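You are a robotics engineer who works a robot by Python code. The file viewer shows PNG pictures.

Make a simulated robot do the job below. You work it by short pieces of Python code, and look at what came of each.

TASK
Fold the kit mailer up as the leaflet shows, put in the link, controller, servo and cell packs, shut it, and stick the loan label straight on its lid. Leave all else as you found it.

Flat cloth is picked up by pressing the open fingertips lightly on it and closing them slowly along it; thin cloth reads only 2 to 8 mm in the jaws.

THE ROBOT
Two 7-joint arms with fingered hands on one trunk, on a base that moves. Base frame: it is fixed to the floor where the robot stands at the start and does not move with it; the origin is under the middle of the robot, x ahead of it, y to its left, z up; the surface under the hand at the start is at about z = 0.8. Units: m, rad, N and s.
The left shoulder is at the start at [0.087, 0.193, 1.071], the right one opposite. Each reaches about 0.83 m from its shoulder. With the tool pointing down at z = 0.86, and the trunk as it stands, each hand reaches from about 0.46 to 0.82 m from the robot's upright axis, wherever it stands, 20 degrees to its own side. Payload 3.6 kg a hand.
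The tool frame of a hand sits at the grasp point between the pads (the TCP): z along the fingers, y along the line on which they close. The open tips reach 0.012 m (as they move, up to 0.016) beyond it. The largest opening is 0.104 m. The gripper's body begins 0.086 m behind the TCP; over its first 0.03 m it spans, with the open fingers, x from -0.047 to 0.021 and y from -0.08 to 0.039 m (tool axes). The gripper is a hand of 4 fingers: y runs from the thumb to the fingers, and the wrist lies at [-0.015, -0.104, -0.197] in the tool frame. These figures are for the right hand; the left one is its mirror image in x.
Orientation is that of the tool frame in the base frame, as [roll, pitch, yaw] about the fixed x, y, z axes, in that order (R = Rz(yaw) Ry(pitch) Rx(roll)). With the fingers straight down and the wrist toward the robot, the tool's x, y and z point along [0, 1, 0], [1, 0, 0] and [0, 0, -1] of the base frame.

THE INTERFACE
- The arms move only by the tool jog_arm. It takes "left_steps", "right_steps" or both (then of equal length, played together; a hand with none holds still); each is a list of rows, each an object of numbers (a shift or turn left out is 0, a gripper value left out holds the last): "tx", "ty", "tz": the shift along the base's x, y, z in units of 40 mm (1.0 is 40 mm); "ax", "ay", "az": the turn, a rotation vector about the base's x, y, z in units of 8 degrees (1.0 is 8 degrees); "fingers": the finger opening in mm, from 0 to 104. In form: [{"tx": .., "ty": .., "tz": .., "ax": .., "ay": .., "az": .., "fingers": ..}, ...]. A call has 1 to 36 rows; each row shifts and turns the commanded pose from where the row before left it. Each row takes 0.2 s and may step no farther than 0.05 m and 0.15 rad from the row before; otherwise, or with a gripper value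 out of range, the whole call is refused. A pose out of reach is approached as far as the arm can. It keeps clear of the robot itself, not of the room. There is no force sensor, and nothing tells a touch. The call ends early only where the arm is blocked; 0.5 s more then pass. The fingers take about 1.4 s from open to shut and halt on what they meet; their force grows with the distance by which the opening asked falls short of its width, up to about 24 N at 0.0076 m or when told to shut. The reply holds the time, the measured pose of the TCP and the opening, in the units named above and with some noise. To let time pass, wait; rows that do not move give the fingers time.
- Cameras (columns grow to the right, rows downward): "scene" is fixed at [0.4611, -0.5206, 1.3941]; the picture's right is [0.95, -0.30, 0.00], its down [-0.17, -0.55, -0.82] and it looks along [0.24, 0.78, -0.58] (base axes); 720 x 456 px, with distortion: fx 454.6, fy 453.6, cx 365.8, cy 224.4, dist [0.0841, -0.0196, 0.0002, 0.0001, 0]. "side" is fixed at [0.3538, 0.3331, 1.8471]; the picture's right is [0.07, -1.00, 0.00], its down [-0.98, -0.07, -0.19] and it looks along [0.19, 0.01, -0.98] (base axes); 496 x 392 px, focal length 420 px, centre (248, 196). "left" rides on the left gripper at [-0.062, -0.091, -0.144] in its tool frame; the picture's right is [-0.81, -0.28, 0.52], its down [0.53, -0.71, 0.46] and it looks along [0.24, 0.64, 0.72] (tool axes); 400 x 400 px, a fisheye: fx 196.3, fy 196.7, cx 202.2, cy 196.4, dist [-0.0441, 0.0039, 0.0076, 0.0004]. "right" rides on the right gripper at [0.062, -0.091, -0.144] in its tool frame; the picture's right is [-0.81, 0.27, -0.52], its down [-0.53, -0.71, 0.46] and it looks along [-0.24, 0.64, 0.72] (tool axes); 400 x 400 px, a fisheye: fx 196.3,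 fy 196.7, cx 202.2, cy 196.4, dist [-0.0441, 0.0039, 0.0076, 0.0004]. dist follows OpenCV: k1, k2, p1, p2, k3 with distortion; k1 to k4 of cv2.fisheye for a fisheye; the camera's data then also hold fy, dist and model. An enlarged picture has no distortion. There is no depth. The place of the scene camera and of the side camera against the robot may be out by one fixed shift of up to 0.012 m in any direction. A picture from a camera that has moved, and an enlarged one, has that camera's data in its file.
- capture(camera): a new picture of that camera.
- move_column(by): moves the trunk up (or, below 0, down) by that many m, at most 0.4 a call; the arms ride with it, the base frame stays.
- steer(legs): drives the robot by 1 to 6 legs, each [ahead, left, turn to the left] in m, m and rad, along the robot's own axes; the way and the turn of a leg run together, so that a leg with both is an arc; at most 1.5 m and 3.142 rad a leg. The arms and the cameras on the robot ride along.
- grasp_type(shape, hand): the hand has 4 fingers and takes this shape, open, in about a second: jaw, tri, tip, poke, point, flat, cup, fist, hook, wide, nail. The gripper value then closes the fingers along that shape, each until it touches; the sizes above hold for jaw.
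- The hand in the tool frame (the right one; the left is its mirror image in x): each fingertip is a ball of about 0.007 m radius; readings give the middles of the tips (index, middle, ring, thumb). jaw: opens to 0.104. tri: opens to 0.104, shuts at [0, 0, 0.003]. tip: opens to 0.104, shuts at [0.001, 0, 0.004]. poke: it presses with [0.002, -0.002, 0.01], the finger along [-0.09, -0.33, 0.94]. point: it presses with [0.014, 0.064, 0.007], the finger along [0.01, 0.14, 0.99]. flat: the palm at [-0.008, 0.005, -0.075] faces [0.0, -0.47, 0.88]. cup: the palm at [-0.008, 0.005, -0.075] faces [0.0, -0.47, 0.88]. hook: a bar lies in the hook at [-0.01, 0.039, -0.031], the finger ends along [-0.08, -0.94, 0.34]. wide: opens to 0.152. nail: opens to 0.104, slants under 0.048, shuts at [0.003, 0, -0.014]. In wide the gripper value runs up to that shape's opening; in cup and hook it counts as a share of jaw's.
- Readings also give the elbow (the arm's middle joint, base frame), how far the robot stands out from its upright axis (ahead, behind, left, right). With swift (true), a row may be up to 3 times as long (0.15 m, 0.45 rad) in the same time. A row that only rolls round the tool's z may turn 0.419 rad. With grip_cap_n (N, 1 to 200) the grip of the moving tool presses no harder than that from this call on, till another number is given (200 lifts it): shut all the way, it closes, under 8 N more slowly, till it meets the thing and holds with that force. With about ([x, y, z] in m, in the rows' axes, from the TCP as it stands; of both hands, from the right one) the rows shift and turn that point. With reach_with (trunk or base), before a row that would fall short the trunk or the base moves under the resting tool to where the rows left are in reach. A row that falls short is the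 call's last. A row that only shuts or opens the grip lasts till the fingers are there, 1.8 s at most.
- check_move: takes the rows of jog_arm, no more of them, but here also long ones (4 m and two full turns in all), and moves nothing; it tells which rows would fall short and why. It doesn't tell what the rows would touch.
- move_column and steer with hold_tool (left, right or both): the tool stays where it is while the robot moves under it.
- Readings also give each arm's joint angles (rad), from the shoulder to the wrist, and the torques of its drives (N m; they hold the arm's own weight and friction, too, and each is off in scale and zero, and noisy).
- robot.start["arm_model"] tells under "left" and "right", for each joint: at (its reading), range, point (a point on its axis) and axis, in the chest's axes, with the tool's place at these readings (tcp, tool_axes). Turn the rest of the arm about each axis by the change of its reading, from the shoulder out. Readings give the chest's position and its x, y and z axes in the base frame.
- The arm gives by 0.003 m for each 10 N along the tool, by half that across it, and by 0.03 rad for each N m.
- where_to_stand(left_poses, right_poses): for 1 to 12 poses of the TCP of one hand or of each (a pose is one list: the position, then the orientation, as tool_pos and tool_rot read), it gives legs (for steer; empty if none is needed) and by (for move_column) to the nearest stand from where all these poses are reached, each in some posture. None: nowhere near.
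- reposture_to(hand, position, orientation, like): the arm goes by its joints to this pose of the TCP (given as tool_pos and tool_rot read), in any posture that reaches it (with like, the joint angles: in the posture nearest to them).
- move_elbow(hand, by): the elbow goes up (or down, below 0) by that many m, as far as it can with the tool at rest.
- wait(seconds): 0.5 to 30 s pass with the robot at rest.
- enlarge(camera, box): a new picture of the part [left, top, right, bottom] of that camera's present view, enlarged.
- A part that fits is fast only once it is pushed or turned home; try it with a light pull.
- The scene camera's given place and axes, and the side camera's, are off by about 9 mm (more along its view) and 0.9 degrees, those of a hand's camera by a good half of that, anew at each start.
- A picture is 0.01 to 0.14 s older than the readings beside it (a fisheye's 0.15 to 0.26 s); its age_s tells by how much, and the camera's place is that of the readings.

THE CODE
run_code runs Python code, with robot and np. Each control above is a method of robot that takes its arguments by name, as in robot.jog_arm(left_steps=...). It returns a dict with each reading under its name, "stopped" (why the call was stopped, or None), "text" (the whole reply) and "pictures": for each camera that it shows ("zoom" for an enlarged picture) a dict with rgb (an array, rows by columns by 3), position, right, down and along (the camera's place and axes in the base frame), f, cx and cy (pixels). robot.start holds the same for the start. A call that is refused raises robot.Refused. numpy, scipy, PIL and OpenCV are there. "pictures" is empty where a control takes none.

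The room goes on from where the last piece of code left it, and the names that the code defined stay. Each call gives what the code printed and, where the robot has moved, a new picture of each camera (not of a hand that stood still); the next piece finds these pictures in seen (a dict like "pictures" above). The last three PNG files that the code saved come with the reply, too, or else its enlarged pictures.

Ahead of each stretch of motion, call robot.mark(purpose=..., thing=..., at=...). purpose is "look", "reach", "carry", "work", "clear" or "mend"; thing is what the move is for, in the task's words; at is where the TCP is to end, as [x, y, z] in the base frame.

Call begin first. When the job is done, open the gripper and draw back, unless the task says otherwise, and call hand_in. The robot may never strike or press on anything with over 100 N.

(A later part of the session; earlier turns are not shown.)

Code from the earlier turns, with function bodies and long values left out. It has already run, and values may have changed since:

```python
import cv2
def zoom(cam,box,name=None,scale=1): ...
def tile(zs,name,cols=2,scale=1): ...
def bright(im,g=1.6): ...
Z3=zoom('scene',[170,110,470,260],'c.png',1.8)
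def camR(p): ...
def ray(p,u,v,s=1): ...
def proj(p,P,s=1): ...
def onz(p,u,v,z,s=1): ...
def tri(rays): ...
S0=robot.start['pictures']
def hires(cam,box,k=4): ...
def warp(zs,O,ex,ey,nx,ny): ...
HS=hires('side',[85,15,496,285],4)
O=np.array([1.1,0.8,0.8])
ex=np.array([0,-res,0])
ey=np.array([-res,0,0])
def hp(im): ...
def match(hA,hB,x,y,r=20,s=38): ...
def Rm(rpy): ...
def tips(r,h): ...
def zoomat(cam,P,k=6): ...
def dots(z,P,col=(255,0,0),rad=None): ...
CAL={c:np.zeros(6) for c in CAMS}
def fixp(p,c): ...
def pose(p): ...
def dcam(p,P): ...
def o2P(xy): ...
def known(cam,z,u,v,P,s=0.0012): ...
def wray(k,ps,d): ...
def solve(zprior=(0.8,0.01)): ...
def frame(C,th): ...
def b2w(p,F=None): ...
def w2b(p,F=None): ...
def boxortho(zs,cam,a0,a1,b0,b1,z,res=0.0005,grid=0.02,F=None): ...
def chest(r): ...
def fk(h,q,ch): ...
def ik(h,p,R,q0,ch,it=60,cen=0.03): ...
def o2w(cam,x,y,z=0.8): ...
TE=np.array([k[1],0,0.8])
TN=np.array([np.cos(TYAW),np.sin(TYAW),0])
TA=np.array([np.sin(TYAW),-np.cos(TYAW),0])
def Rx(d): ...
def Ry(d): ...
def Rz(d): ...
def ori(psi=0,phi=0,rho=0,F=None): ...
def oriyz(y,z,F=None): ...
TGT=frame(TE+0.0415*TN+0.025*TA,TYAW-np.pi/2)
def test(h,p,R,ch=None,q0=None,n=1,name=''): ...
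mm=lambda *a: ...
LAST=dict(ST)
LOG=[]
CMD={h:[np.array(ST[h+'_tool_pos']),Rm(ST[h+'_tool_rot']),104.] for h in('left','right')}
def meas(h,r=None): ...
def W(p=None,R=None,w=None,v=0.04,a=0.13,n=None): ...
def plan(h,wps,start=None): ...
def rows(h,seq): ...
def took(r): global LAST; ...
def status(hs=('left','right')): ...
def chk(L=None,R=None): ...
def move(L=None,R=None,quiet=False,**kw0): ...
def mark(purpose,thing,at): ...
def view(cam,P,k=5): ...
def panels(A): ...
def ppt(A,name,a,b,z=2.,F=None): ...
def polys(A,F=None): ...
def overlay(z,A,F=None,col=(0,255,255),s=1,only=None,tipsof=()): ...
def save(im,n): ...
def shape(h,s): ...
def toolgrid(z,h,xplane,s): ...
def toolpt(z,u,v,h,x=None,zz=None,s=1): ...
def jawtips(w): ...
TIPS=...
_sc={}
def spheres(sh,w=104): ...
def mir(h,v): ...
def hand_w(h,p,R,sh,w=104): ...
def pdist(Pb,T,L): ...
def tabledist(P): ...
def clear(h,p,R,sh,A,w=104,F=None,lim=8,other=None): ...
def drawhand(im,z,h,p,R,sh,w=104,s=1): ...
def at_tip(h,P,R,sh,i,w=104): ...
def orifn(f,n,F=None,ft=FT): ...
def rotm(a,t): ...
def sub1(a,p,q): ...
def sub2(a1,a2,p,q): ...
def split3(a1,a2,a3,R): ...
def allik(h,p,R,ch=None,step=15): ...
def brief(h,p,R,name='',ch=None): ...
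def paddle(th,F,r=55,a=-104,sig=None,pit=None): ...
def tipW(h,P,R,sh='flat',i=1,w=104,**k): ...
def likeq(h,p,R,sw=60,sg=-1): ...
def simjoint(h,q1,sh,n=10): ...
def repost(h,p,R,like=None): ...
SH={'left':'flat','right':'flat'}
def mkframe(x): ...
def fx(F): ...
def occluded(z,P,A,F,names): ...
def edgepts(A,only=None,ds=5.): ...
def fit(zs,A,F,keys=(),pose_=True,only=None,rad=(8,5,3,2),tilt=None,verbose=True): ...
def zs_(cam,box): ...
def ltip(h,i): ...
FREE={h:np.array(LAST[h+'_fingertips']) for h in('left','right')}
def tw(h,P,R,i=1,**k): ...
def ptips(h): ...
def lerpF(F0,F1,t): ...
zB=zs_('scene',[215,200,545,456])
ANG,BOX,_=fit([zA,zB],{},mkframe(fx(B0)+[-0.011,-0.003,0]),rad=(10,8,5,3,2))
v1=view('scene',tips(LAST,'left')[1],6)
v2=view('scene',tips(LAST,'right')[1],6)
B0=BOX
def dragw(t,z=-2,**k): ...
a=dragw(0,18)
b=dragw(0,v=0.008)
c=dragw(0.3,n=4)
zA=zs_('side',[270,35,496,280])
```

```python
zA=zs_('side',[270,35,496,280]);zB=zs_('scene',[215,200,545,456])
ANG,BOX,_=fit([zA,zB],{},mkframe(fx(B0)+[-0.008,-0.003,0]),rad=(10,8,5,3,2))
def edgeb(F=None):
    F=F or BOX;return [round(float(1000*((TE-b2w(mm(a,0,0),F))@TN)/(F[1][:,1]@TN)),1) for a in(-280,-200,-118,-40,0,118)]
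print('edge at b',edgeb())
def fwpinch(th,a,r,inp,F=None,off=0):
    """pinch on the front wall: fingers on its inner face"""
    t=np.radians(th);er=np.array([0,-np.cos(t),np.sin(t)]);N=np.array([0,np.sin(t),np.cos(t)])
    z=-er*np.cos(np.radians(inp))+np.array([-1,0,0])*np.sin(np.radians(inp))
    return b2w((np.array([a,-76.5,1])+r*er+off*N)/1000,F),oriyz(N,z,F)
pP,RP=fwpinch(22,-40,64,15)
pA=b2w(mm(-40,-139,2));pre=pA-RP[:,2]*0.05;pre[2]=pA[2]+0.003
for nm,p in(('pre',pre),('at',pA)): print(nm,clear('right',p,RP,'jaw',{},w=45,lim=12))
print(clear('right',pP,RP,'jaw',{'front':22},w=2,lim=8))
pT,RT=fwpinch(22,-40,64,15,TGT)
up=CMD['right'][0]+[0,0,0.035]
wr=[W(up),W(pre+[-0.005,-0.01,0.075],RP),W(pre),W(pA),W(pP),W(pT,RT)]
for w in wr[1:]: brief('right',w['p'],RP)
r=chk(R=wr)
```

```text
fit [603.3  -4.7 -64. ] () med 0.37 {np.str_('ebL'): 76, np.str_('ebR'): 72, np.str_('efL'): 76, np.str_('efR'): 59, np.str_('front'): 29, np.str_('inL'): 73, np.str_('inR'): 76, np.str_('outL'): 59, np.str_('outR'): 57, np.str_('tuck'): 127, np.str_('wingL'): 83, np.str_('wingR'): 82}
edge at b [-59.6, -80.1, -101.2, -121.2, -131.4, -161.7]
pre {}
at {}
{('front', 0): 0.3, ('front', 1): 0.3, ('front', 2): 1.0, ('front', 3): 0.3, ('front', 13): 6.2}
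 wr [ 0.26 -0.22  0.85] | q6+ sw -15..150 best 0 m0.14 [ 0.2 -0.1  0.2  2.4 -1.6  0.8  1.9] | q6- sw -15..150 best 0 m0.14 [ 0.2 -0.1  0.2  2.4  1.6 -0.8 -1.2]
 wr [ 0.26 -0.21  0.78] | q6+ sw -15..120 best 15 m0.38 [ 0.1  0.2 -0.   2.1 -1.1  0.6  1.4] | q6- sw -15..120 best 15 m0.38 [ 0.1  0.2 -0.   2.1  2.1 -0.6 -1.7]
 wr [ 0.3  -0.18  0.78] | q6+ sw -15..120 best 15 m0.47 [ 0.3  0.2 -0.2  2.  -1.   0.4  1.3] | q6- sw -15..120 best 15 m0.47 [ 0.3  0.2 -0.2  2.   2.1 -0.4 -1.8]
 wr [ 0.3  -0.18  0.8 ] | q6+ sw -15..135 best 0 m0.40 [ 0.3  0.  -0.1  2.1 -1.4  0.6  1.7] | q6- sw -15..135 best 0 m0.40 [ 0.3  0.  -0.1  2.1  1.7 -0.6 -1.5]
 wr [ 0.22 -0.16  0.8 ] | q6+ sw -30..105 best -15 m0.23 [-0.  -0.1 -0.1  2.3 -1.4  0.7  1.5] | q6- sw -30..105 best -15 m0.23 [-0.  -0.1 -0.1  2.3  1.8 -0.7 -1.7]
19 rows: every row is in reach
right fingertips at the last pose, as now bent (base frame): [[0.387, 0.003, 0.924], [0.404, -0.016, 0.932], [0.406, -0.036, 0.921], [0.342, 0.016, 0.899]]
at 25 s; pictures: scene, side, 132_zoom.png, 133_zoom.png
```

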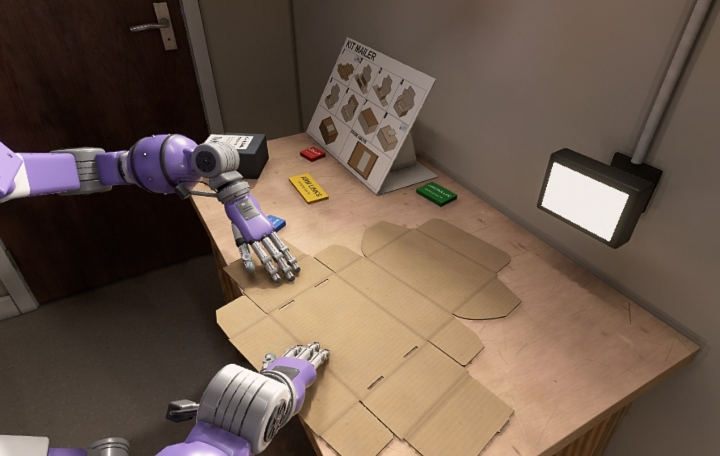

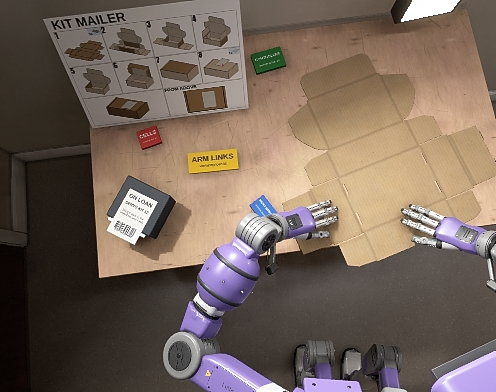

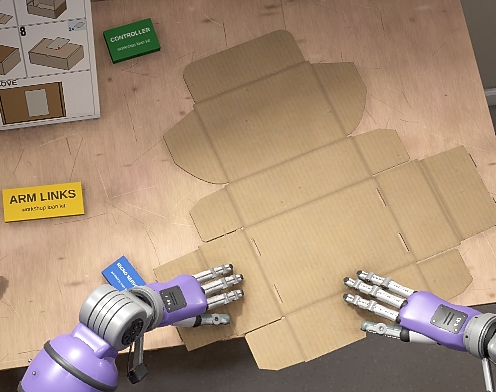

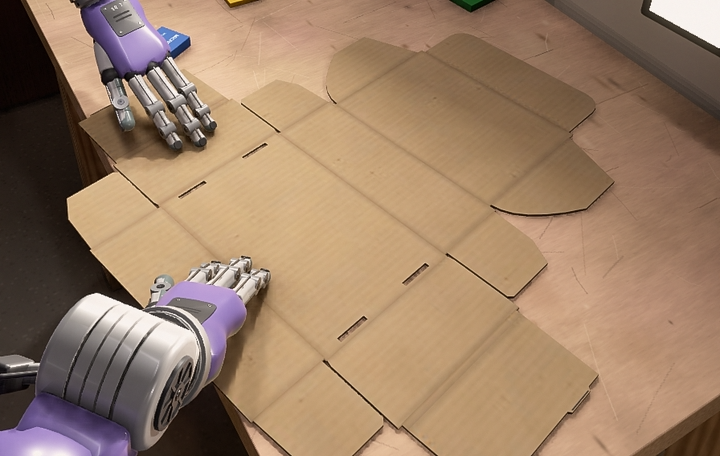

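```python
mark('reach','kit mailer front wall',pA)
move(R=wr[:2],quiet=True);shape('right','jaw');SH['right']='jaw'
move(R=[W(pre,w=45),W(pA,v=0.02)])
print((w2b(tips(LAST,'right'))*1000).round(1))
v=view('right',pA,2.2);v2=view('left',pA,3.5);tile([overlay(v,ANG,tipsof=['right']),overlay(v2,ANG,tipsof=['right'])],'a.png')
```

```text
right jaw 0.0977 [[5.5, 60.7, 2.1], [-11.9, 60.1, 4.0], [-28.2, 65.7, -1.0], [9.0, -51.8, 4.1]] None
right box [ -42.2 -139.3    1.6] err(box) [-2.2 -0.3 -0.4] rot err [-0.  -0.1  0.2] w 0.045 q [ 0.45  0.61 -0.56  2.04  0.5   0.28  0.  ]
t 29.9 stopped None
[[ -48.5 -126.9   27.8]
 [ -33.1 -121.7   26.9]
 [ -14.9 -121.1   26.9]
 [ -43.2 -149.   -28.4]]
at 30 s; pictures: scene, right, side, a.png
```

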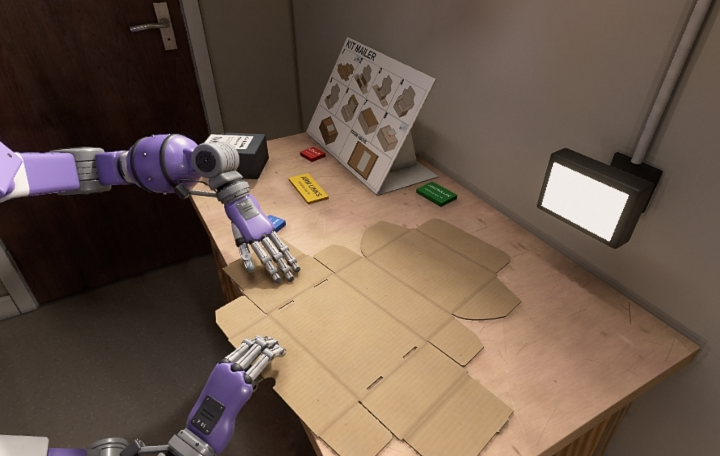

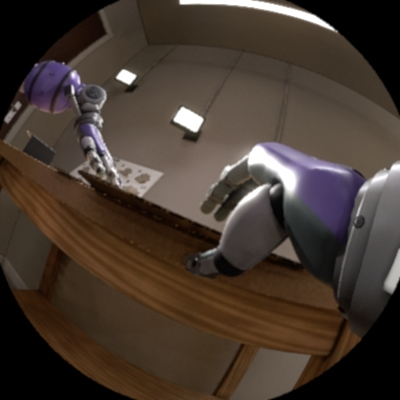

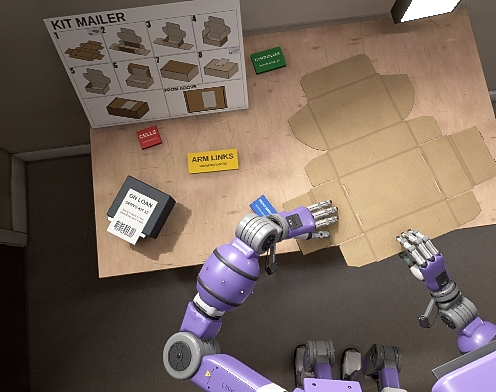

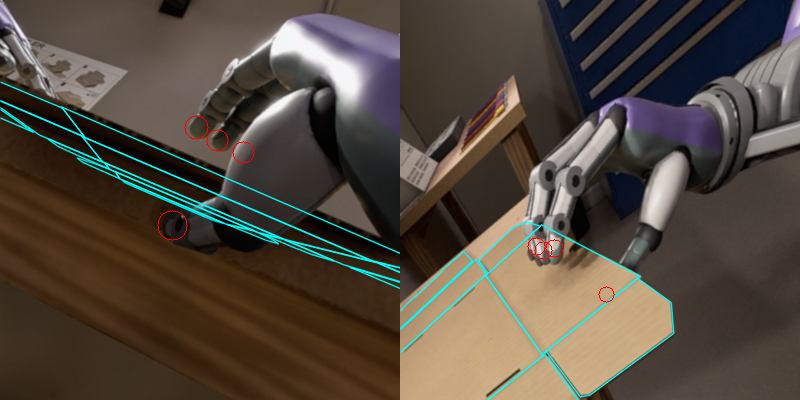

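```python
mark('work','kit mailer',pT)
pP,RP=fwpinch(20,-40,62,15);
move(R=[W(pP,RP,w=12,n=3),W(w=0)]);print((w2b(tips(LAST,'right'))*1000).round(1))
B0=BOX
wr=[W(n=2)]+[W(*fwpinch(20,-40,62,15,lerpF(B0,TGT,t)),n=2) for t in(0.25,0.5,0.75,1)]
Rm_=orifn([1,0.15,-0.6],[0,-1,-0.3],TGT)
wl=[W(CMD['left'][0]+[0,0,0.04],n=2),tw('left',b2w(mm(-205,85,65),TGT),Rm_)]
move(L=wl,R=wr)
zA=zs_('side',[270,60,496,305]);save(overlay(zA,{'front':20},TGT,s=1.6),'a.png')
```

```text
right box [ -40.6 -135.    21. ] err(box) [-0.6 -0.3 -1.2] rot err [ 0.  -0.   0.4] w 0.0139 q [ 0.46  0.6  -0.54  2.07  0.51  0.27  0.  ]
t 31.8 stopped None
[[ -45.5 -132.6   28.4]
 [ -30.6 -126.6   31.2]
 [ -13.8 -123.3   31.7]
 [ -41.  -137.8   17.6]]
left box [-275.5  -27.5   81.9] err(box) [0.2 1.  0.7] rot err [-0.2 -0.  -0.1] w 0.0 q [ 1.06  1.08 -0.31  1.67  2.05 -1.37  0.19]
right box [ -99.1 -202.    21.8] err(box) [ 0.2  0.3 -0.4] rot err [ 0.3 -0.1 -0. ] w 0.0046 q [ 0.    0.26 -0.48  2.26  0.33  0.29 -0.32]
t 34.7 stopped None
at 35 s; pictures: scene, right, left, side, a.png
```

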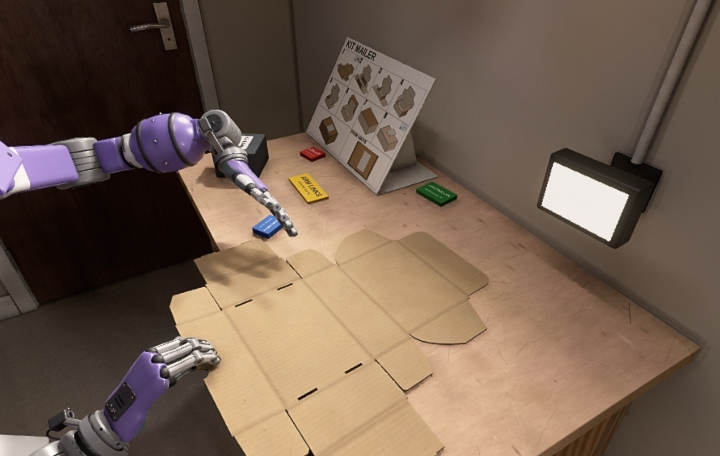

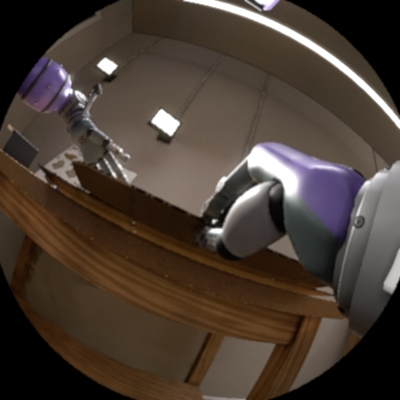

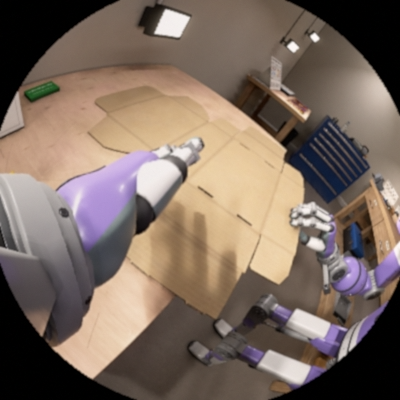

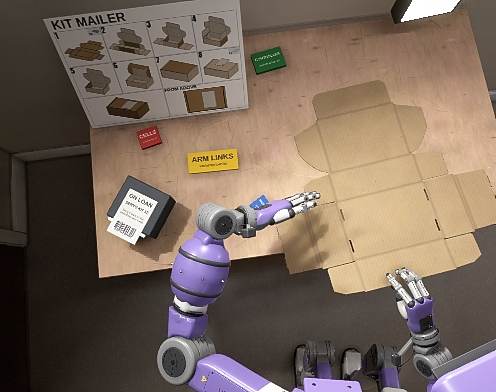

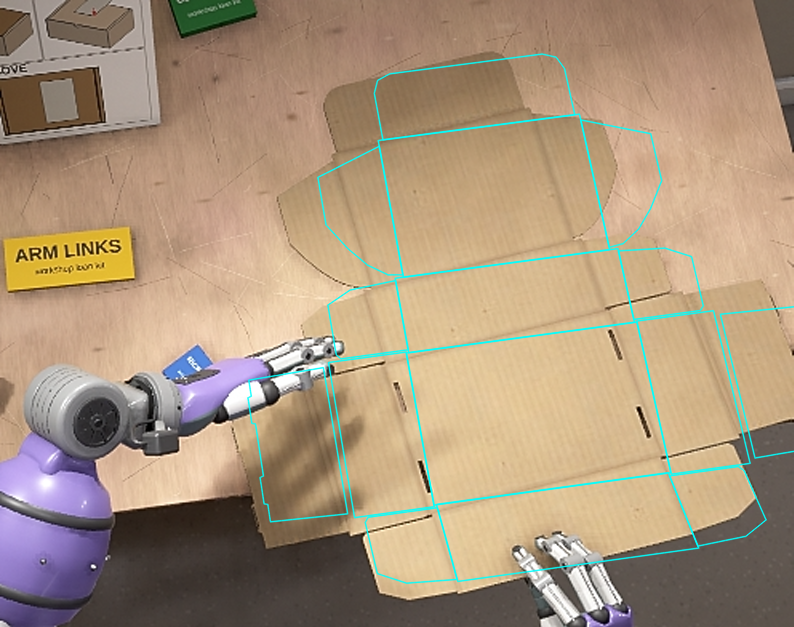

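```python
zB=zs_('scene',[160,210,500,456])
ANG,BOX,_=fit([zA,zB],{'front':20},mkframe(fx(TGT)+[-0.004,0.016,0.105]),keys=('front',),rad=(14,10,8,5,3,2));print(edgeb())
imS=warp([fixp(q,'side') for q in HS],np.array([1.05,0.8,0.815]),ex*0.5,ey*0.5,1300,1300)
hsv=cv2.cvtColor(imS,cv2.COLOR_RGB2HSV)
def blob(lo,hi):
    m=cv2.inRange(hsv,np.array(lo),np.array(hi));m=cv2.morphologyEx(m,cv2.MORPH_CLOSE,np.ones((9,9),np.uint8))
    c=max(cv2.findContours(m,cv2.RETR_EXTERNAL,cv2.CHAIN_APPROX_NONE)[0],key=cv2.contourArea);b=cv2.boxPoints(cv2.minAreaRect(c))
    return np.array([1.05,0.8,0.815])+b[:,:1]*ex*0.5+b[:,1:]*ey*0.5
servo=blob((95,100,130),(120,255,255));print(servo,(w2b(servo)*1000).round(0))
save(overlay(zB,ANG,s=1.3),'a.png')
```

```text
fit [518.7   3.3 -72.3  11.8] ('front',) med 0.4 {np.str_('ebL'): 64, np.str_('ebR'): 75, np.str_('efL'): 39, np.str_('efR'): 29, np.str_('front'): 55, np.str_('inL'): 75, np.str_('inR'): 50, np.str_('outL'): 53, np.str_('outR'): 58, np.str_('tuck'): 126, np.str_('wingL'): 72, np.str_('wingR'): 83}
[-16.4, -25.0, -33.7, -42.1, -46.3, -58.9]
[[0.5316 0.3579 0.815 ]
 [0.5611 0.3243 0.815 ]
 [0.5163 0.285  0.815 ]
 [0.4869 0.3186 0.815 ]] [[-334.  120.   15.]
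 [-293.  138.   15.]
 [-269.   83.   15.]
 [-310.   65.   15.]]
at 35 s; pictures: a.png
```

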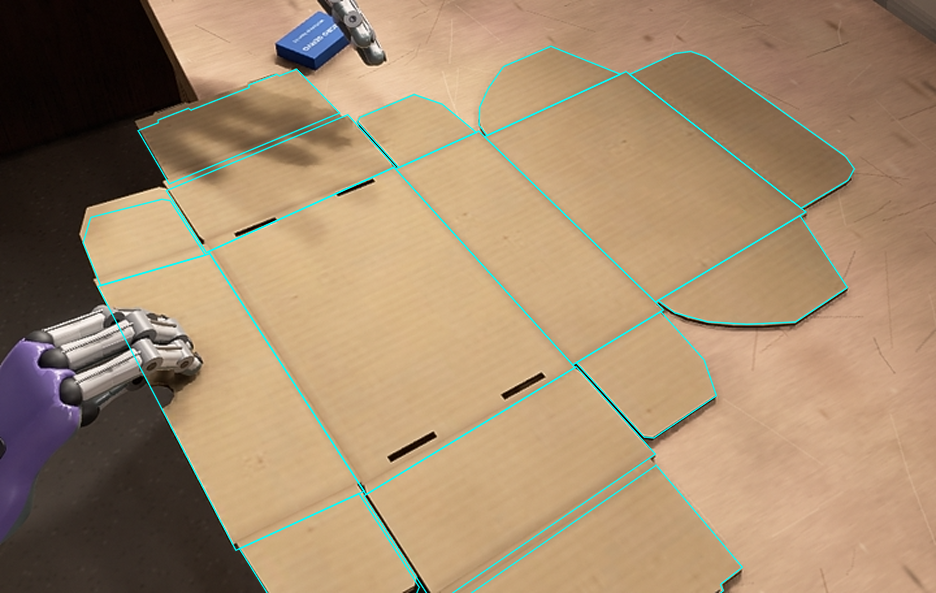

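```python
p,R,_=CMD['right'];p2=p+TA*0.012-TN*0.004+[0,0,-0.003];mark('work','kit mailer',p2)
move(R=[W(p2,Rz(-8)@R,n=4)])
zA=zs_('side',[270,60,496,305]);zB=zs_('scene',[160,210,500,456])
ANG,BOX,_=fit([zA,zB],ANG,mkframe(fx(BOX)+[0.001,-0.024,-0.1]),keys=('front',),rad=(16,12,8,5,3,2));print(edgeb(),(w2b(servo)*1000).round(0))
save(overlay(zA,ANG,s=1.6),'a.png')
```

```text
right box [ -25.3 -141.5   19.1] err(box) [-1.1  0.1 -0.1] rot err [ 0.2 -0.   0.3] w 0.0052 q [-0.08  0.15 -0.46  2.24  0.29  0.35 -0.4 ]
t 35.9 stopped None
fit [518.9  -7.7 -71.2  10.5] ('front',) med 0.4 {np.str_('ebL'): 66, np.str_('ebR'): 75, np.str_('efL'): 58, np.str_('efR'): 37, np.str_('front'): 58, np.str_('inL'): 72, np.str_('inR'): 51, np.str_('outL'): 56, np.str_('outR'): 55, np.str_('tuck'): 126, np.str_('wingL'): 74, np.str_('wingR'): 83}
[-8.8, -19.0, -29.4, -39.4, -44.5, -59.5] [[-342.  130.   15.]
 [-301.  147.   15.]
 [-278.   92.   15.]
 [-319.   75.   15.]]
at 36 s; pictures: scene, right, side, a.png
```

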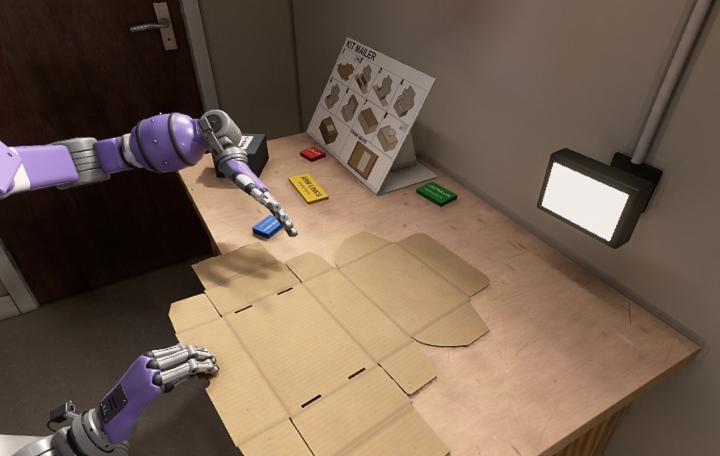

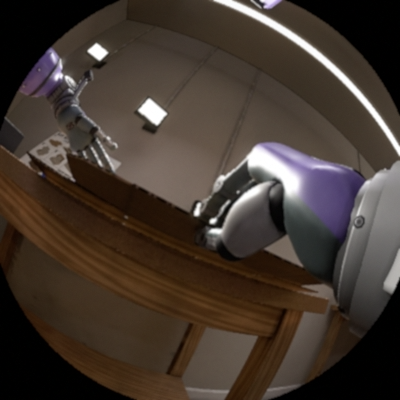

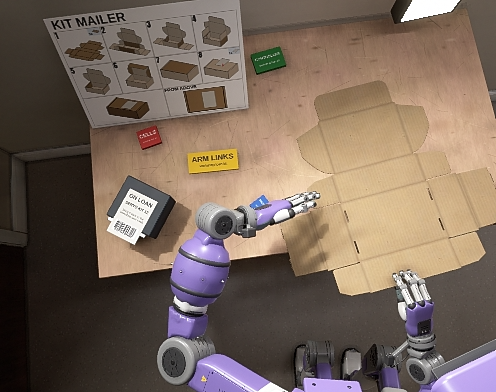

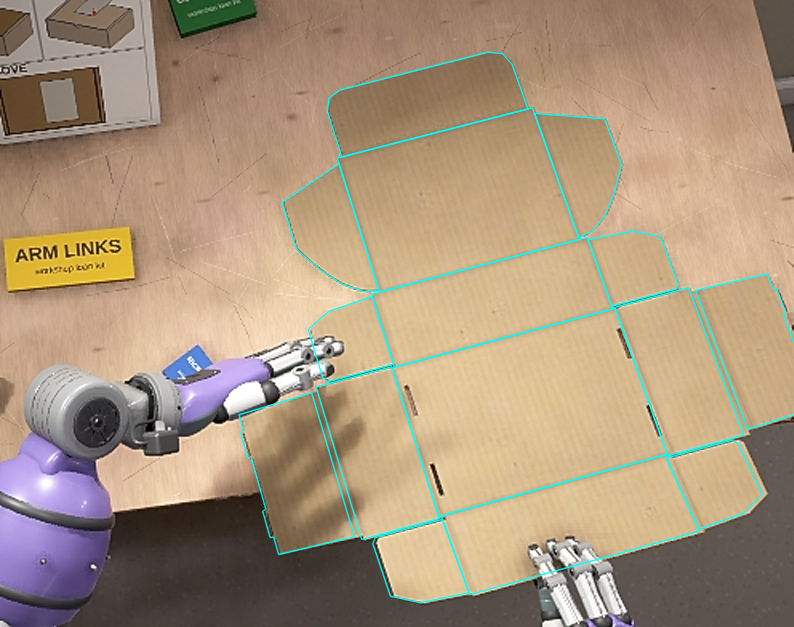

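```python
p,R,_=CMD['right'];pb=p-R[:,2]*0.04+[0,0,-0.008];mark('clear','kit mailer front wall',pb)
move(R=[W(p+[0,0,-0.012],w=45,n=3),W(pb),W(pb+[0.0,-0.02,0.06])],quiet=True)
Rr=ori(52,0)
h_=W(at_tip('right',b2w(mm(-25,-63,55)),Rr,'flat',1),Rr)
mark('reach','kit mailer',h_['p'])
shape('right','flat');SH['right']='flat'
brief('right',h_['p'],Rr);qr=likeq('right',h_['p'],Rr,45);simjoint('right',qr,'flat',6)
zA=zs_('side',[270,60,496,305]);zB=zs_('scene',[160,210,500,456])
ANG,BOX,_=fit([zA,zB],{'front':3},BOX,keys=('front',));print(edgeb())
save(overlay(zB,ANG,s=1),'a.png')
```

```text
right flat 0.0963 [[12.3, 92.3, -19.2], [-10.5, 104.9, -18.3], [-31.6, 91.2, -16.4], [44.4, 54.0, -47.3]] None
 wr [ 0.39 -0.2   1.04] | q6+ sw 30..135 best 30 m0.14 [ 1.   0.5 -0.3  2.3 -2.   1.8  2.9] | q6- sw 30..135 best 45 m0.23 [ 1.1  0.7 -0.4  2.3  1.3 -1.6 -0.2]
   [ 0.34  -0.046  0.877] low 0.794 elb [-0.11 -0.28  0.84]
   [0.361 0.013 0.857] low 0.798 elb [-0.04 -0.3   0.8 ]
   [0.37  0.041 0.834] low 0.82 elb [ 0.04 -0.32  0.79]
   [0.38  0.029 0.816] low 0.85 elb [ 0.11 -0.34  0.8 ]
   [ 0.394 -0.019  0.815] low 0.854 elb [ 0.18 -0.36  0.82]
   [ 0.407 -0.095  0.841] low 0.848 elb [ 0.24 -0.38  0.87]
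fit [519.6  -8.8 -71.    3.2] ('front',) med 0.38 {np.str_('ebL'): 66, np.str_('ebR'): 76, np.str_('efL'): 64, np.str_('efR'): 50, np.str_('front'): 80, np.str_('inL'): 95, np.str_('inR'): 50, np.str_('outL'): 57, np.str_('outR'): 55, np.str_('tuck'): 127, np.str_('wingL'): 75, np.str_('wingR'): 83}
[-8.6, -19.0, -29.6, -39.7, -44.9, -60.1]
at 39 s; pictures: scene, right, side, a.png
```

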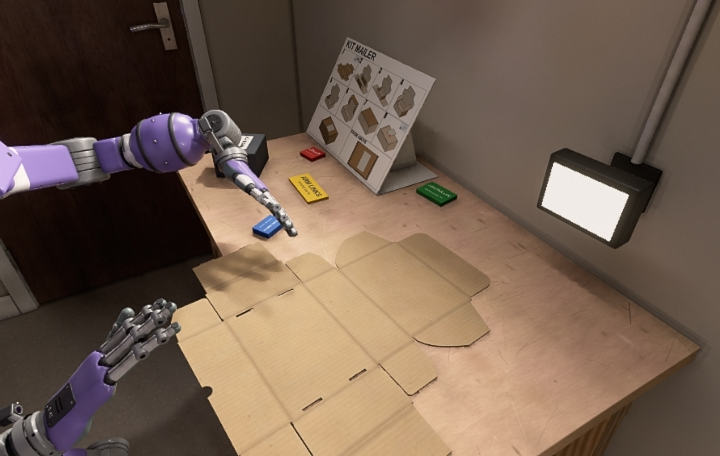

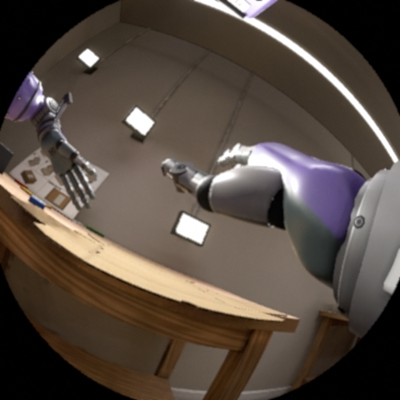

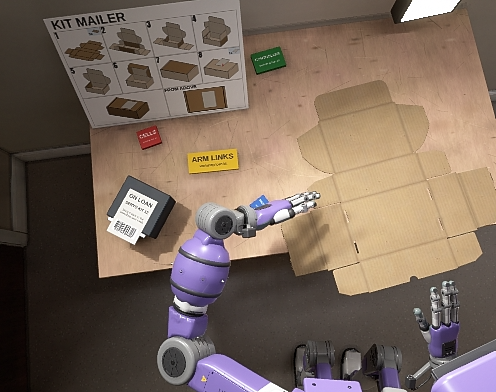

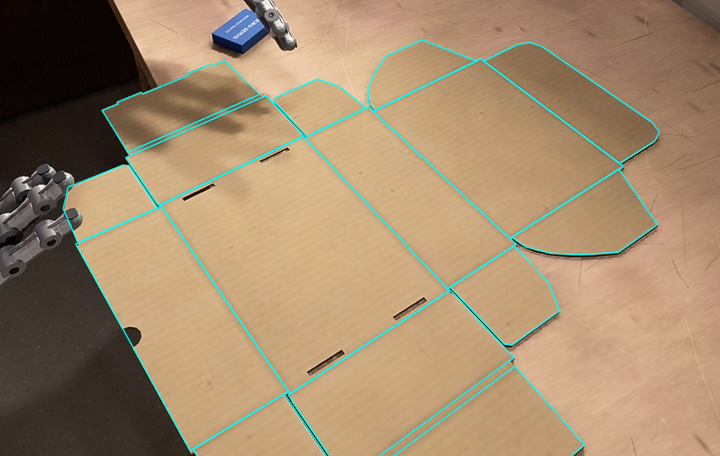

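```python
repost('right',h_['p'],Rr,qr)
FREE['right']=np.array(LAST['right_fingertips'])
def paddle(th,F=None,r=55,a=-104,sig=None,pit=None,dz=0):
    t=np.radians(th);er=np.array([0,np.cos(t),np.sin(t)]);N=np.array([0,-np.sin(t),np.cos(t)])
    sig=np.interp(th,[10,60,80],[20,0,-5]) if sig is None else sig;pit=np.interp(th,[15,60,100],[0,18,25]) if pit is None else pit
    f=np.array([1,0,0])*np.cos(np.radians(pit))-er*np.sin(np.radians(pit))-N*np.tan(np.radians(sig))
    R=orifn(f,N,F);P=b2w((np.array([a,76.5,1+dz])+r*er-8*N)/1000,F)
    return P-R@FREE['left'][1],R
Rpre=paddle(8)[1]
wl=[tw('left',b2w(mm(-215,130,30)),Rpre),tw('left',b2w(mm(-205,128,12)),Rpre)]
for w in wl:
    print(clear('left',w['p'],w['R'],'flat',{},lim=10));S,r_,g=hand_w('left',w['p'],w['R'],'flat');k=np.linalg.norm(S[:,:2]-servo.mean(0)[:2],axis=1)<0.04+r_/1000;print('over servo',(S[k,2]-r_[k]/1000).min() if k.any() else None)
kw={'left_steps':rows('left',[(w['p'],w['R'],104.) for w in wl+[W(*paddle(t)) for t in(20,45,75,105,135)]])}
print(robot.check_move(**kw)['text'][:400])
```

```text
right box [  45.6 -133.8   41.6] err(box) [0.2 0.2 0.3] rot err [-0.2  0.1  0.2] w 0.0 q [ 1.15  0.7  -0.45  2.28  1.28 -1.58 -0.19]
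t 42.0 stopped None
{}
over servo 0.842714600862759
{}
over servo 0.8287720776351702
every row is in reach
left fingertips at the last pose, as now bent (base frame): [[0.508, 0.097, 0.862], [0.526, 0.104, 0.846], [0.53, 0.123, 0.833], [0.464, 0.112, 0.888]]
at 42 s; pictures: scene, right, side
```

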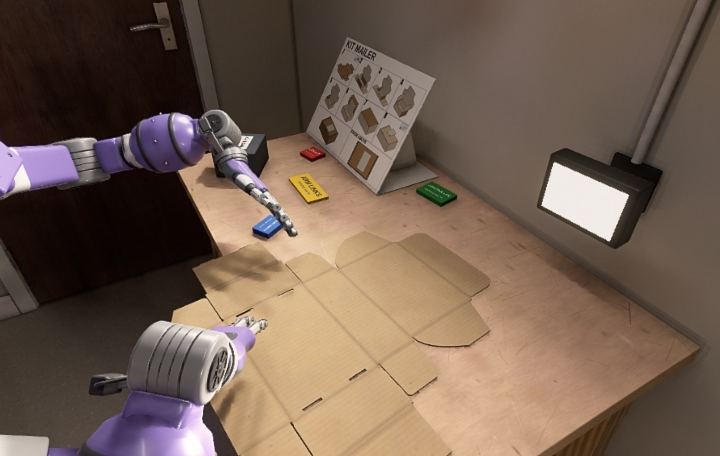

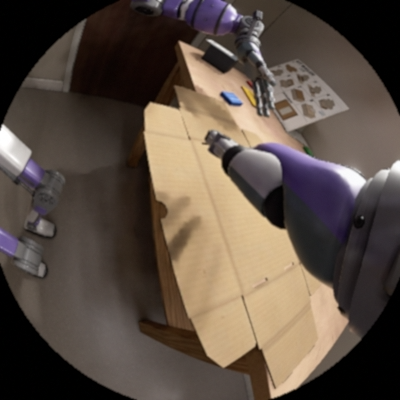

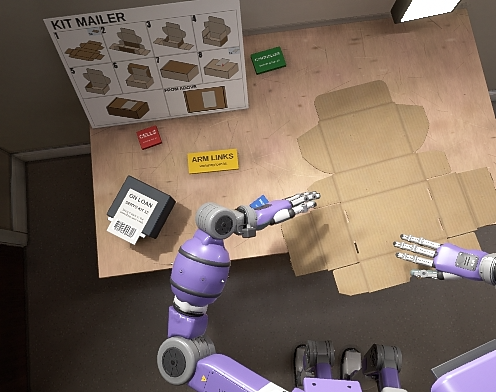

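```python
def oray(cam,x,y):
    d=dcam(S0[cam],O+x*ex+y*ey)[0];return wray(CAL[cam],pose(S0[cam]),d)
Z3f=fixp(Z3,'scene')
for a,b in(((143,513),(408,189)),((258,557),(358,277)),((100,618),(240,184))): print(tri([oray('side',*a),ray(Z3f,*b,1.8)]))
zp=tri([oray('side',258,557),ray(Z3f,358,277,1.8)])[0][2]
PRN=np.array([o2w('side',*a,zp) for a in((143,513),(258,557),(217,662),(100,618))]);print(PRN)
LEAF=np.array([o2w('side',437,305),o2w('side',33,392)]);print(LEAF)
def boxdist(S,Q,z0,z1):
    e1=Q[1]-Q[0];e2=Q[3]-Q[0];c=Q.mean(0);d=np.c_[abs((S-c)[:,:2]@e1[:2])/np.linalg.norm(e1)-np.linalg.norm(e1)/2,abs((S-c)[:,:2]@e2[:2])/np.linalg.norm(e2)-np.linalg.norm(e2)/2,np.maximum(S[:,2]-z1,z0-S[:,2])]
    return np.linalg.norm(np.maximum(d,0),axis=1)*1000
def armclear(h,p,R,sh,w=104,sws=(30,60,90)):
    S,r_,g=hand_w(h,p,R,sh,w);r_=r_.copy();wi=np.where(g==21)[0][-1];r_[wi]=62;out=[]
    out.append(('hand-printer',round(float((boxdist(S,PRN,0.8,zp)-r_).min()))));out.append(('servo',round(float((boxdist(S,servo,0.8,0.815)-r_).min()))))
    for s in allik(h,p,R):
        if s[0] in sws and s[2][5]<0:
            A_=np.linspace(S[wi],s[3],8);out.append((s[0],round(float(boxdist(A_,PRN,0.8,zp).min()-65)),round(float(tabledist(A_).min()-65))))
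    return out
for w in wl: print(armclear('left',w['p'],w['R'],'flat'))
```

```text
(array([0.5743, 0.6547, 0.8741]), [0.001, 0.001])
(array([0.5304, 0.5455, 0.8735]), [0.0003, 0.0003])
(array([0.4753, 0.6968, 0.8728]), [0.0014, 0.0014])
[[0.5733 0.6548 0.8735]
 [0.5307 0.5455 0.8735]
 [0.4312 0.5851 0.8735]
 [0.4738 0.6964 0.8735]]
[[0.7994 0.3764 0.8   ]
 [0.7143 0.79   0.8   ]]
[('hand-printer', 53), ('servo', 32), (30, 50, 41), (60, 50, 68), (90, 50, 74)]
[('hand-printer', 52), ('servo', 20), (30, 49, 29), (60, 49, 53), (90, 49, 56)]
at 42 s; pictures: none, as the robot has not moved
```

```python
FLAT0=BOX
w1=tw('right',b2w(mm(-25,-63,14)),Rr);w2=tw('right',b2w(mm(-25,-63,2)),Rr,v=0.004)
mark('work','kit mailer back wall',w2['p'])
move(L=[wl[0]],R=[W(n=5),w1,w2]);ptips('right');ptips('left')
zA=zs_('side',[270,60,496,305]);zB=zs_('scene',[180,190,520,436])
A2,F2,xx=fit([zA,zB],ANG,fx(BOX),keys=('back','lid','front'),tilt=0.1,rad=(14,10,8,5,3,2))
save(overlay(zB,A2,F2,s=1.3),'a.png')
```

```text
left box [-244.3  123.9  134.8] err(box) [-1.1 -2.2  0.2] rot err [-0.2  0.1 -0.2] w 0.0 q [ 1.08  1.08 -0.43  1.43  2.48 -1.16  1.55]
right box [  51.6 -135.   -15.7] err(box) [-0.2  2.   2.6] rot err [0.8 0.8 0.2] w 0.096 q [ 0.97  0.73 -0.45  2.24  1.19 -1.44 -0.34]
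t 45.2 stopped None
right tips box [[-31.2, -85.6, 10.5], [-27.4, -61.2, 7.6], [-5.0, -48.9, 9.7], [-16.6, -132.9, 32.3]] flex [[1.4, 3.2, -3.5], [1.0, 2.0, -0.9], [0.0, 0.0, 0.0], [0.0, 0.0, 0.0]]
left tips box [[-224.0, 149.8, 38.6], [-215.7, 126.8, 30.6], [-223.1, 105.7, 32.4], [-261.5, 174.1, 69.5]] flex [[-2.5, 5.4, -5.5], [0.6, -0.2, 0.7], [0.0, 0.0, 0.0], [0.0, 0.0, 0.0]]
fit [519.8  -8.8 -71.2   2.3  -2.   -1.2   5.3] ('back', 'lid', 'front') med 0.28 {np.str_('ebL'): 76, np.str_('ebR'): 76, np.str_('efL'): 75, np.str_('efR'): 27, np.str_('front'): 20, np.str_('inL'): 105, np.str_('inR'): 39, np.str_('outL'): 60, np.str_('outR'): 48, np.str_('tuck'): 127, np.str_('wingL'): 75, np.str_('wingR'): 84}
at 45 s; pictures: scene, right, left, side, a.png
```

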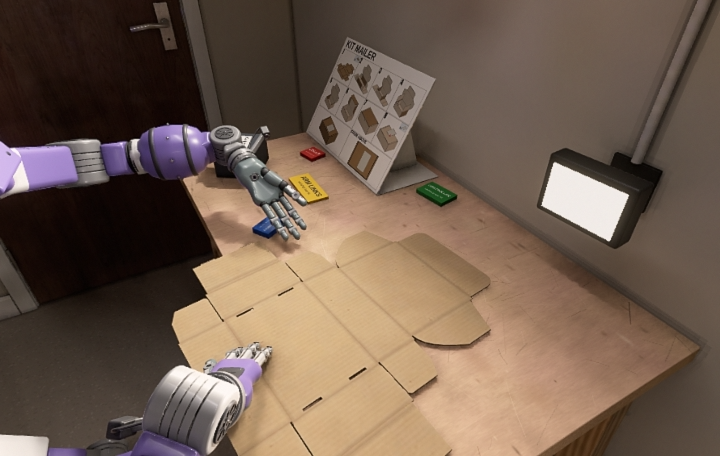

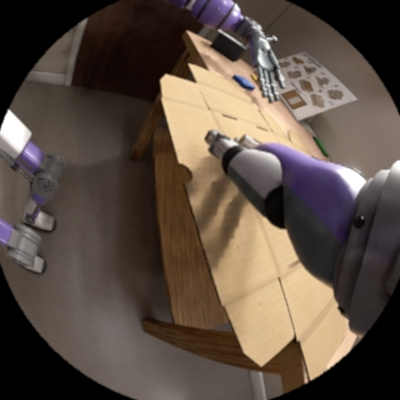

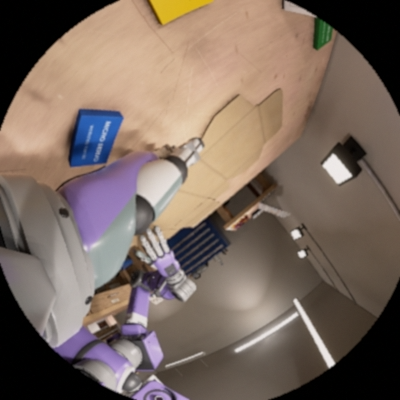

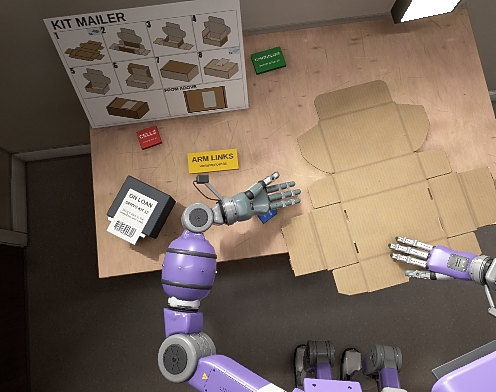

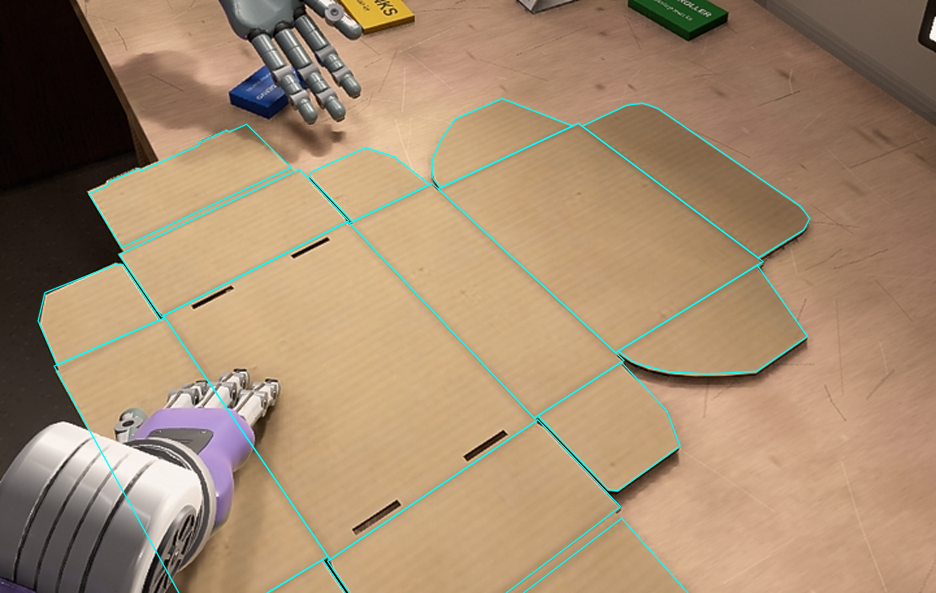

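```python
w2=tw('right',b2w(mm(-25,-71,-6)),Rr,v=0.004)
move(R=[w2]);ptips('right');print(LAST['right_joint torques'])
zA=zs_('side',[270,60,496,305]);zB=zs_('scene',[180,190,520,436])
A2,F2,xx=fit([zA,zB],A2,xx[:3],keys=('back','lid','front'),tilt=0.15,rad=(20,14,10,8,5,3,2))
save(overlay(zB,A2,F2,s=1.3),'a.png')
```

```text
right box [  51.9 -142.3  -24.6] err(box) [-0.   2.6  1.7] rot err [ 1.  1. -0.] w 0.096 q [ 0.93  0.75 -0.44  2.26  1.18 -1.41 -0.35]
t 46.3 stopped None
right tips box [[-30.7, -92.7, 2.0], [-25.7, -67.3, -1.5], [-4.9, -55.0, 3.4], [-16.2, -140.2, 23.7]] flex [[1.4, 3.2, -3.5], [-0.5, 1.8, -0.1], [-0.5, 1.2, -2.1], [0.0, 0.0, 0.0]]
[6.52, 5.97, 3.7, 1.99, -0.06, -0.6, -0.02]
fit [518.   -9.2 -70.8  22.4   2.5 -30.6   1.7] ('back', 'lid', 'front') med 0.38 {np.str_('ebL'): 69, np.str_('ebR'): 76, np.str_('efL'): 70, np.str_('efR'): 30, np.str_('front'): 26, np.str_('inL'): 102, np.str_('inR'): 38, np.str_('outL'): 60, np.str_('outR'): 48, np.str_('tuck'): 17, np.str_('wingL'): 11, np.str_('wingR'): 17}
at 46 s; pictures: scene, right, side, a.png
```

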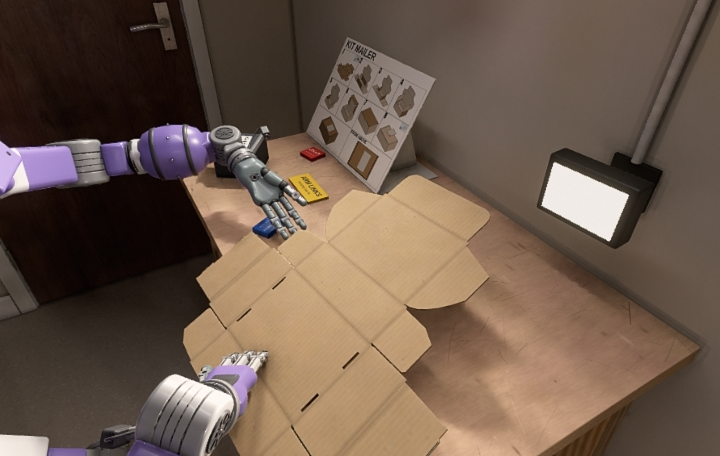

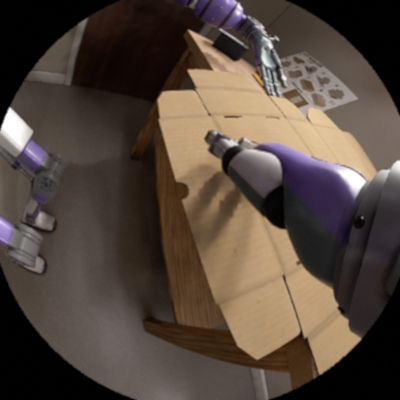

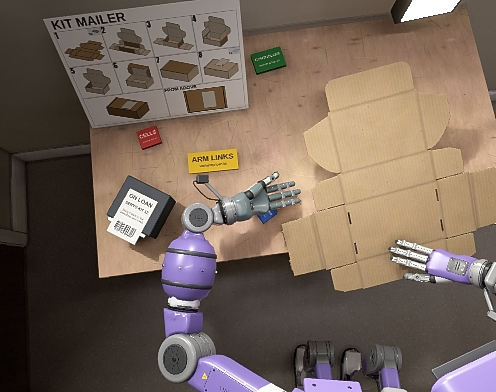

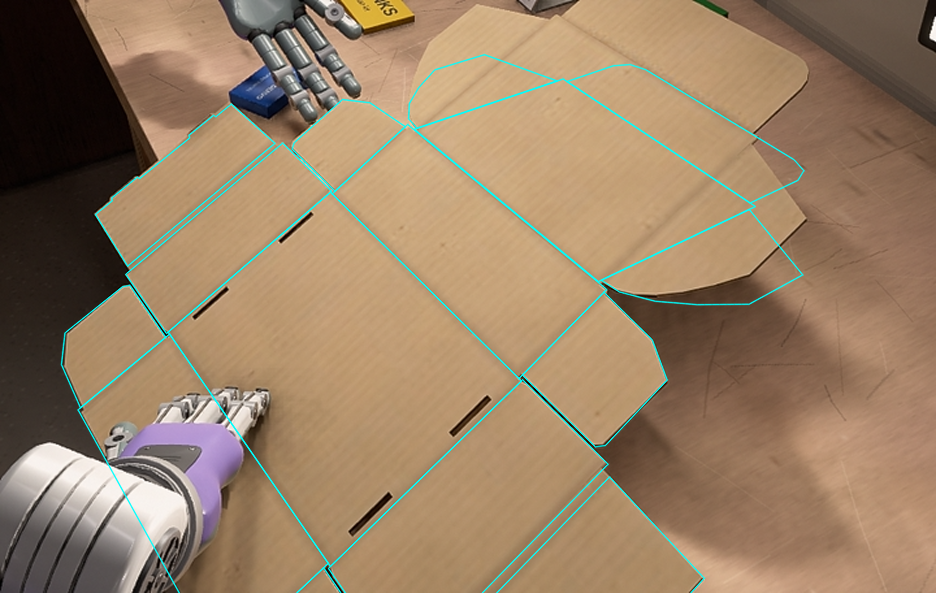

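```python
A2,F2,xx=fit([zA,zB],{**A2,'lid':-6,'back':0},xx[:3],keys=('back','lid','front'),tilt=xx[3],rad=(14,10,8,5,3,2))
BOX=mkframe(xx[:3])
TIPS['flat']=np.array([[12.3,92.5,-19.5],[-11,103,-16.5],[-31.4,91.4,-17],[43.5,55,-47.3]]);_sc.clear()
def pad(th): return paddle(th,r=np.interp(th,[25,70],[50,56]),sig=np.interp(th,[25,55,75],[14,-2,-7]),pit=np.interp(th,[25,55,100],[-6,8,22]),a=-102)
p0,R0=pad(25)
for da in(-100,-60,-30,0): print(da,clear('left',p0+BOX[1]@mm(da,0,0),R0,'flat',A2,F=F2,lim=6))
Rr2=ori(20,6);pin=tw('right',b2w(mm(-40,25,-1)),Rr2);brief('right',pin['p'],Rr2)
for th in(25,40,55,75,100,125):
    p,R=pad(th);c=clear('left',p,R,'flat',{'back':th},lim=0,other=('right',pin['p'],Rr2,'flat'));print(th,c,{k:v for k,v in clear('right',pin['p'],Rr2,'flat',{'back':th},lim=30).items() if k[0] not in('base','table','front','outL')},armclear('left',p,R,'flat',sws=(60,)))
save(overlay(zA,A2,F2,s=1),'a.png')
```

```text
fit [518.2  -9.  -70.8  22.1   1.9  -3.3   1.6] ('back', 'lid', 'front') med 0.34 {np.str_('ebL'): 66, np.str_('ebR'): 76, np.str_('efL'): 70, np.str_('efR'): 30, np.str_('front'): 26, np.str_('inL'): 103, np.str_('inR'): 38, np.str_('outL'): 60, np.str_('outR'): 48, np.str_('tuck'): 101, np.str_('wingL'): 83, np.str_('wingR'): 82}
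-100 {}
-60 {('inL', 20): 0.3}
-30 {('ebL', 12): 5.8, ('inL', 20): -1.5}
0 {('ebL', 10): -0.8, ('ebL', 11): 3.3, ('ebL', 12): -1.0, ('ebL', 20): -2.6, ('outL', 12): 5.5, ('outL', 20): -2.6, ('inL', 20): -3.2}
 wr [ 0.36 -0.11  0.95] | q6+ sw 30..120 best 45 m0.23 [ 1.1  0.6 -0.8  2.3 -2.6  1.4 -2.7] | q6- sw -15..135 best 0 m0.23 [ 0.7 -0.  -0.3  2.3  0.3 -1.7 -0.3]
25 {('back', 0): -4.2, ('back', 1): -4.5, ('back', 2): -1.9, ('back', 11): -5.6, ('lid', 0): -0.1, ('ebL', 0): -1.9, ('ebL', 10): -3.0, ('ebL', 11): -7.9} {} [('hand-printer', 146), ('servo', 15), (60, 143, 13)]
40 {('back', 0): -5.2, ('back', 1): -4.7, ('back', 2): -2.7, ('back', 11): -4.5, ('lid', 0): -3.2, ('ebL', 0): -1.4, ('ebL', 10): -6.5, ('ebL', 11): -9.7, ('ebL', 12): -2.7, ('wingL', 0): -1.7} {} [('hand-printer', 119), ('servo', 4), (60, 116, 0)]
55 {('back', 0): -6.4, ('back', 1): -4.8, ('back', 2): -3.8, ('back', 11): -2.9, ('lid', 0): -6.1, ('ebL', 2): -3.2, ('ebL', 10): -4.5, ('ebL', 11): -6.2, ('ebL', 12): -10.2, ('wingL', 0): -5.0, ('wingL', 10): -4.7, ('wingL', 3): -2.0} {} [('hand-printer', 101), ('servo', 5), (60, 98, 9)]
75 {('back', 0): -5.1, ('back', 1): -4.9, ('back', 2): -4.5, ('back', 11): -1.9, ('lid', 0): -7.2, ('ebL', 2): -4.6, ('ebL', 11): -4.2, ('ebL', 12): -9.4, ('wingL', 0): -6.9, ('wingL', 10): -6.2, ('wingL', 3): -6.9, ('wingL', 13): -4.0} {} [('hand-printer', 109), ('servo', 37), (60, 106, 43)]
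100 {('back', 0): -4.8, ('back', 1): -4.9, ('back', 2): -3.4, ('back', 11): -2.4, ('lid', 0): -7.2, ('ebL', 2): -4.6, ('ebL', 11): -4.2, ('ebL', 12): -9.4, ('wingL', 0): -3.7, ('wingL', 10): -6.2, ('wingL', 3): -6.9, ('wingL', 13): -4.0} {} [('hand-printer', 158), ('servo', 74), (60, 155, 77)]
125 {('back', 0): -4.8, ('back', 1): -4.9, ('back', 2): -3.4, ('back', 11): -2.4, ('lid', 0): -7.2, ('ebL', 2): -4.6, ('ebL', 11): -4.2, ('ebL', 12): -9.4, ('wingL', 0): -3.7, ('wingL', 10): -6.2, ('wingL', 3): -6.9, ('wingL', 13): -4.0} {} [('hand-printer', 193), ('servo', 81), (60, 184, 72)]
at 46 s; pictures: a.png
```

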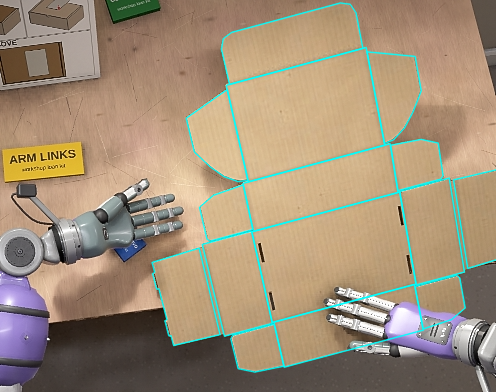

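```python
print(FREE['left']*1000)
for h in('left','right'): FREE[h]=mir(h,TIPS['flat'])/1000
def pad(th):
    p,R=paddle(th,r=np.interp(th,[25,70],[52,56]),sig=np.interp(th,[25,45,60,80],[18,8,-2,-9]),pit=np.interp(th,[25,45,70,100],[2,10,20,24]),a=-100)
    S,r_,g=hand_w('left',p,R,'flat');T=panels({'back':th})['back'][0];Pb=w2b(S)*1000;q=(Pb-T[:3,3])@T[:3,:3]
    k=q[:,0]>-119;d=(q[k,2]+r_[k]).max()
    return p-BOX[1]@T[:3,2]*d/1000,R
p0,R0=pad(27)
for da in(-100,-60,-30,0): print(da,clear('left',p0+BOX[1]@mm(da,0,0),R0,'flat',A2,F=F2,lim=4))
for th in(27,40,55,75,100,125):
    p,R=pad(th);c=clear('left',p,R,'flat',{'back':th},lim=0,other=('right',pin['p'],Rr2,'flat'));print(th,c,armclear('left',p,R,'flat',sws=(60,)))
```

```text
[[-10.1  92.3 -19.7]
 [ 10.7 105.9 -20.4]
 [ 32.   98.3 -24.3]
 [-40.7  56.7 -47. ]]
-100 {('table', 2): 1.4}
-60 {('table', 2): 1.4}
-30 {('table', 2): 1.4}
0 {('ebL', 20): 1.2, ('wingL', 13): 2.3, ('table', 2): 1.4}
27 {('back', 2): -0.0, ('ebL', 10): -7.2, ('ebL', 11): -9.6, ('ebL', 12): -9.5} [('hand-printer', 130), ('servo', 24), (60, 127, 29)]
40 {('back', 2): -0.0, ('ebL', 10): -0.7, ('ebL', 11): -7.8, ('ebL', 12): -9.5, ('wingL', 10): -0.0, ('wingL', 3): -4.0} [('hand-printer', 115), ('servo', 20), (60, 112, 27)]
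55 {('back', 2): -0.0, ('ebL', 12): -2.5, ('wingL', 3): -4.5, ('wingL', 13): -7.0} [('hand-printer', 105), ('servo', 26), (60, 102, 34)]
75 {('ebL', 2): -0.0, ('wingL', 13): -10.9} [('hand-printer', 120), ('servo', 61), (60, 113, 63)]
100 {('wingL', 13): -10.8} [('hand-printer', 159), ('servo', 79), (60, 153, 84)]
125 {('wingL', 13): -10.8} [('hand-printer', 196), ('servo', 87), (60, 182, 86)]
at 46 s; pictures: none, as the robot has not moved
```

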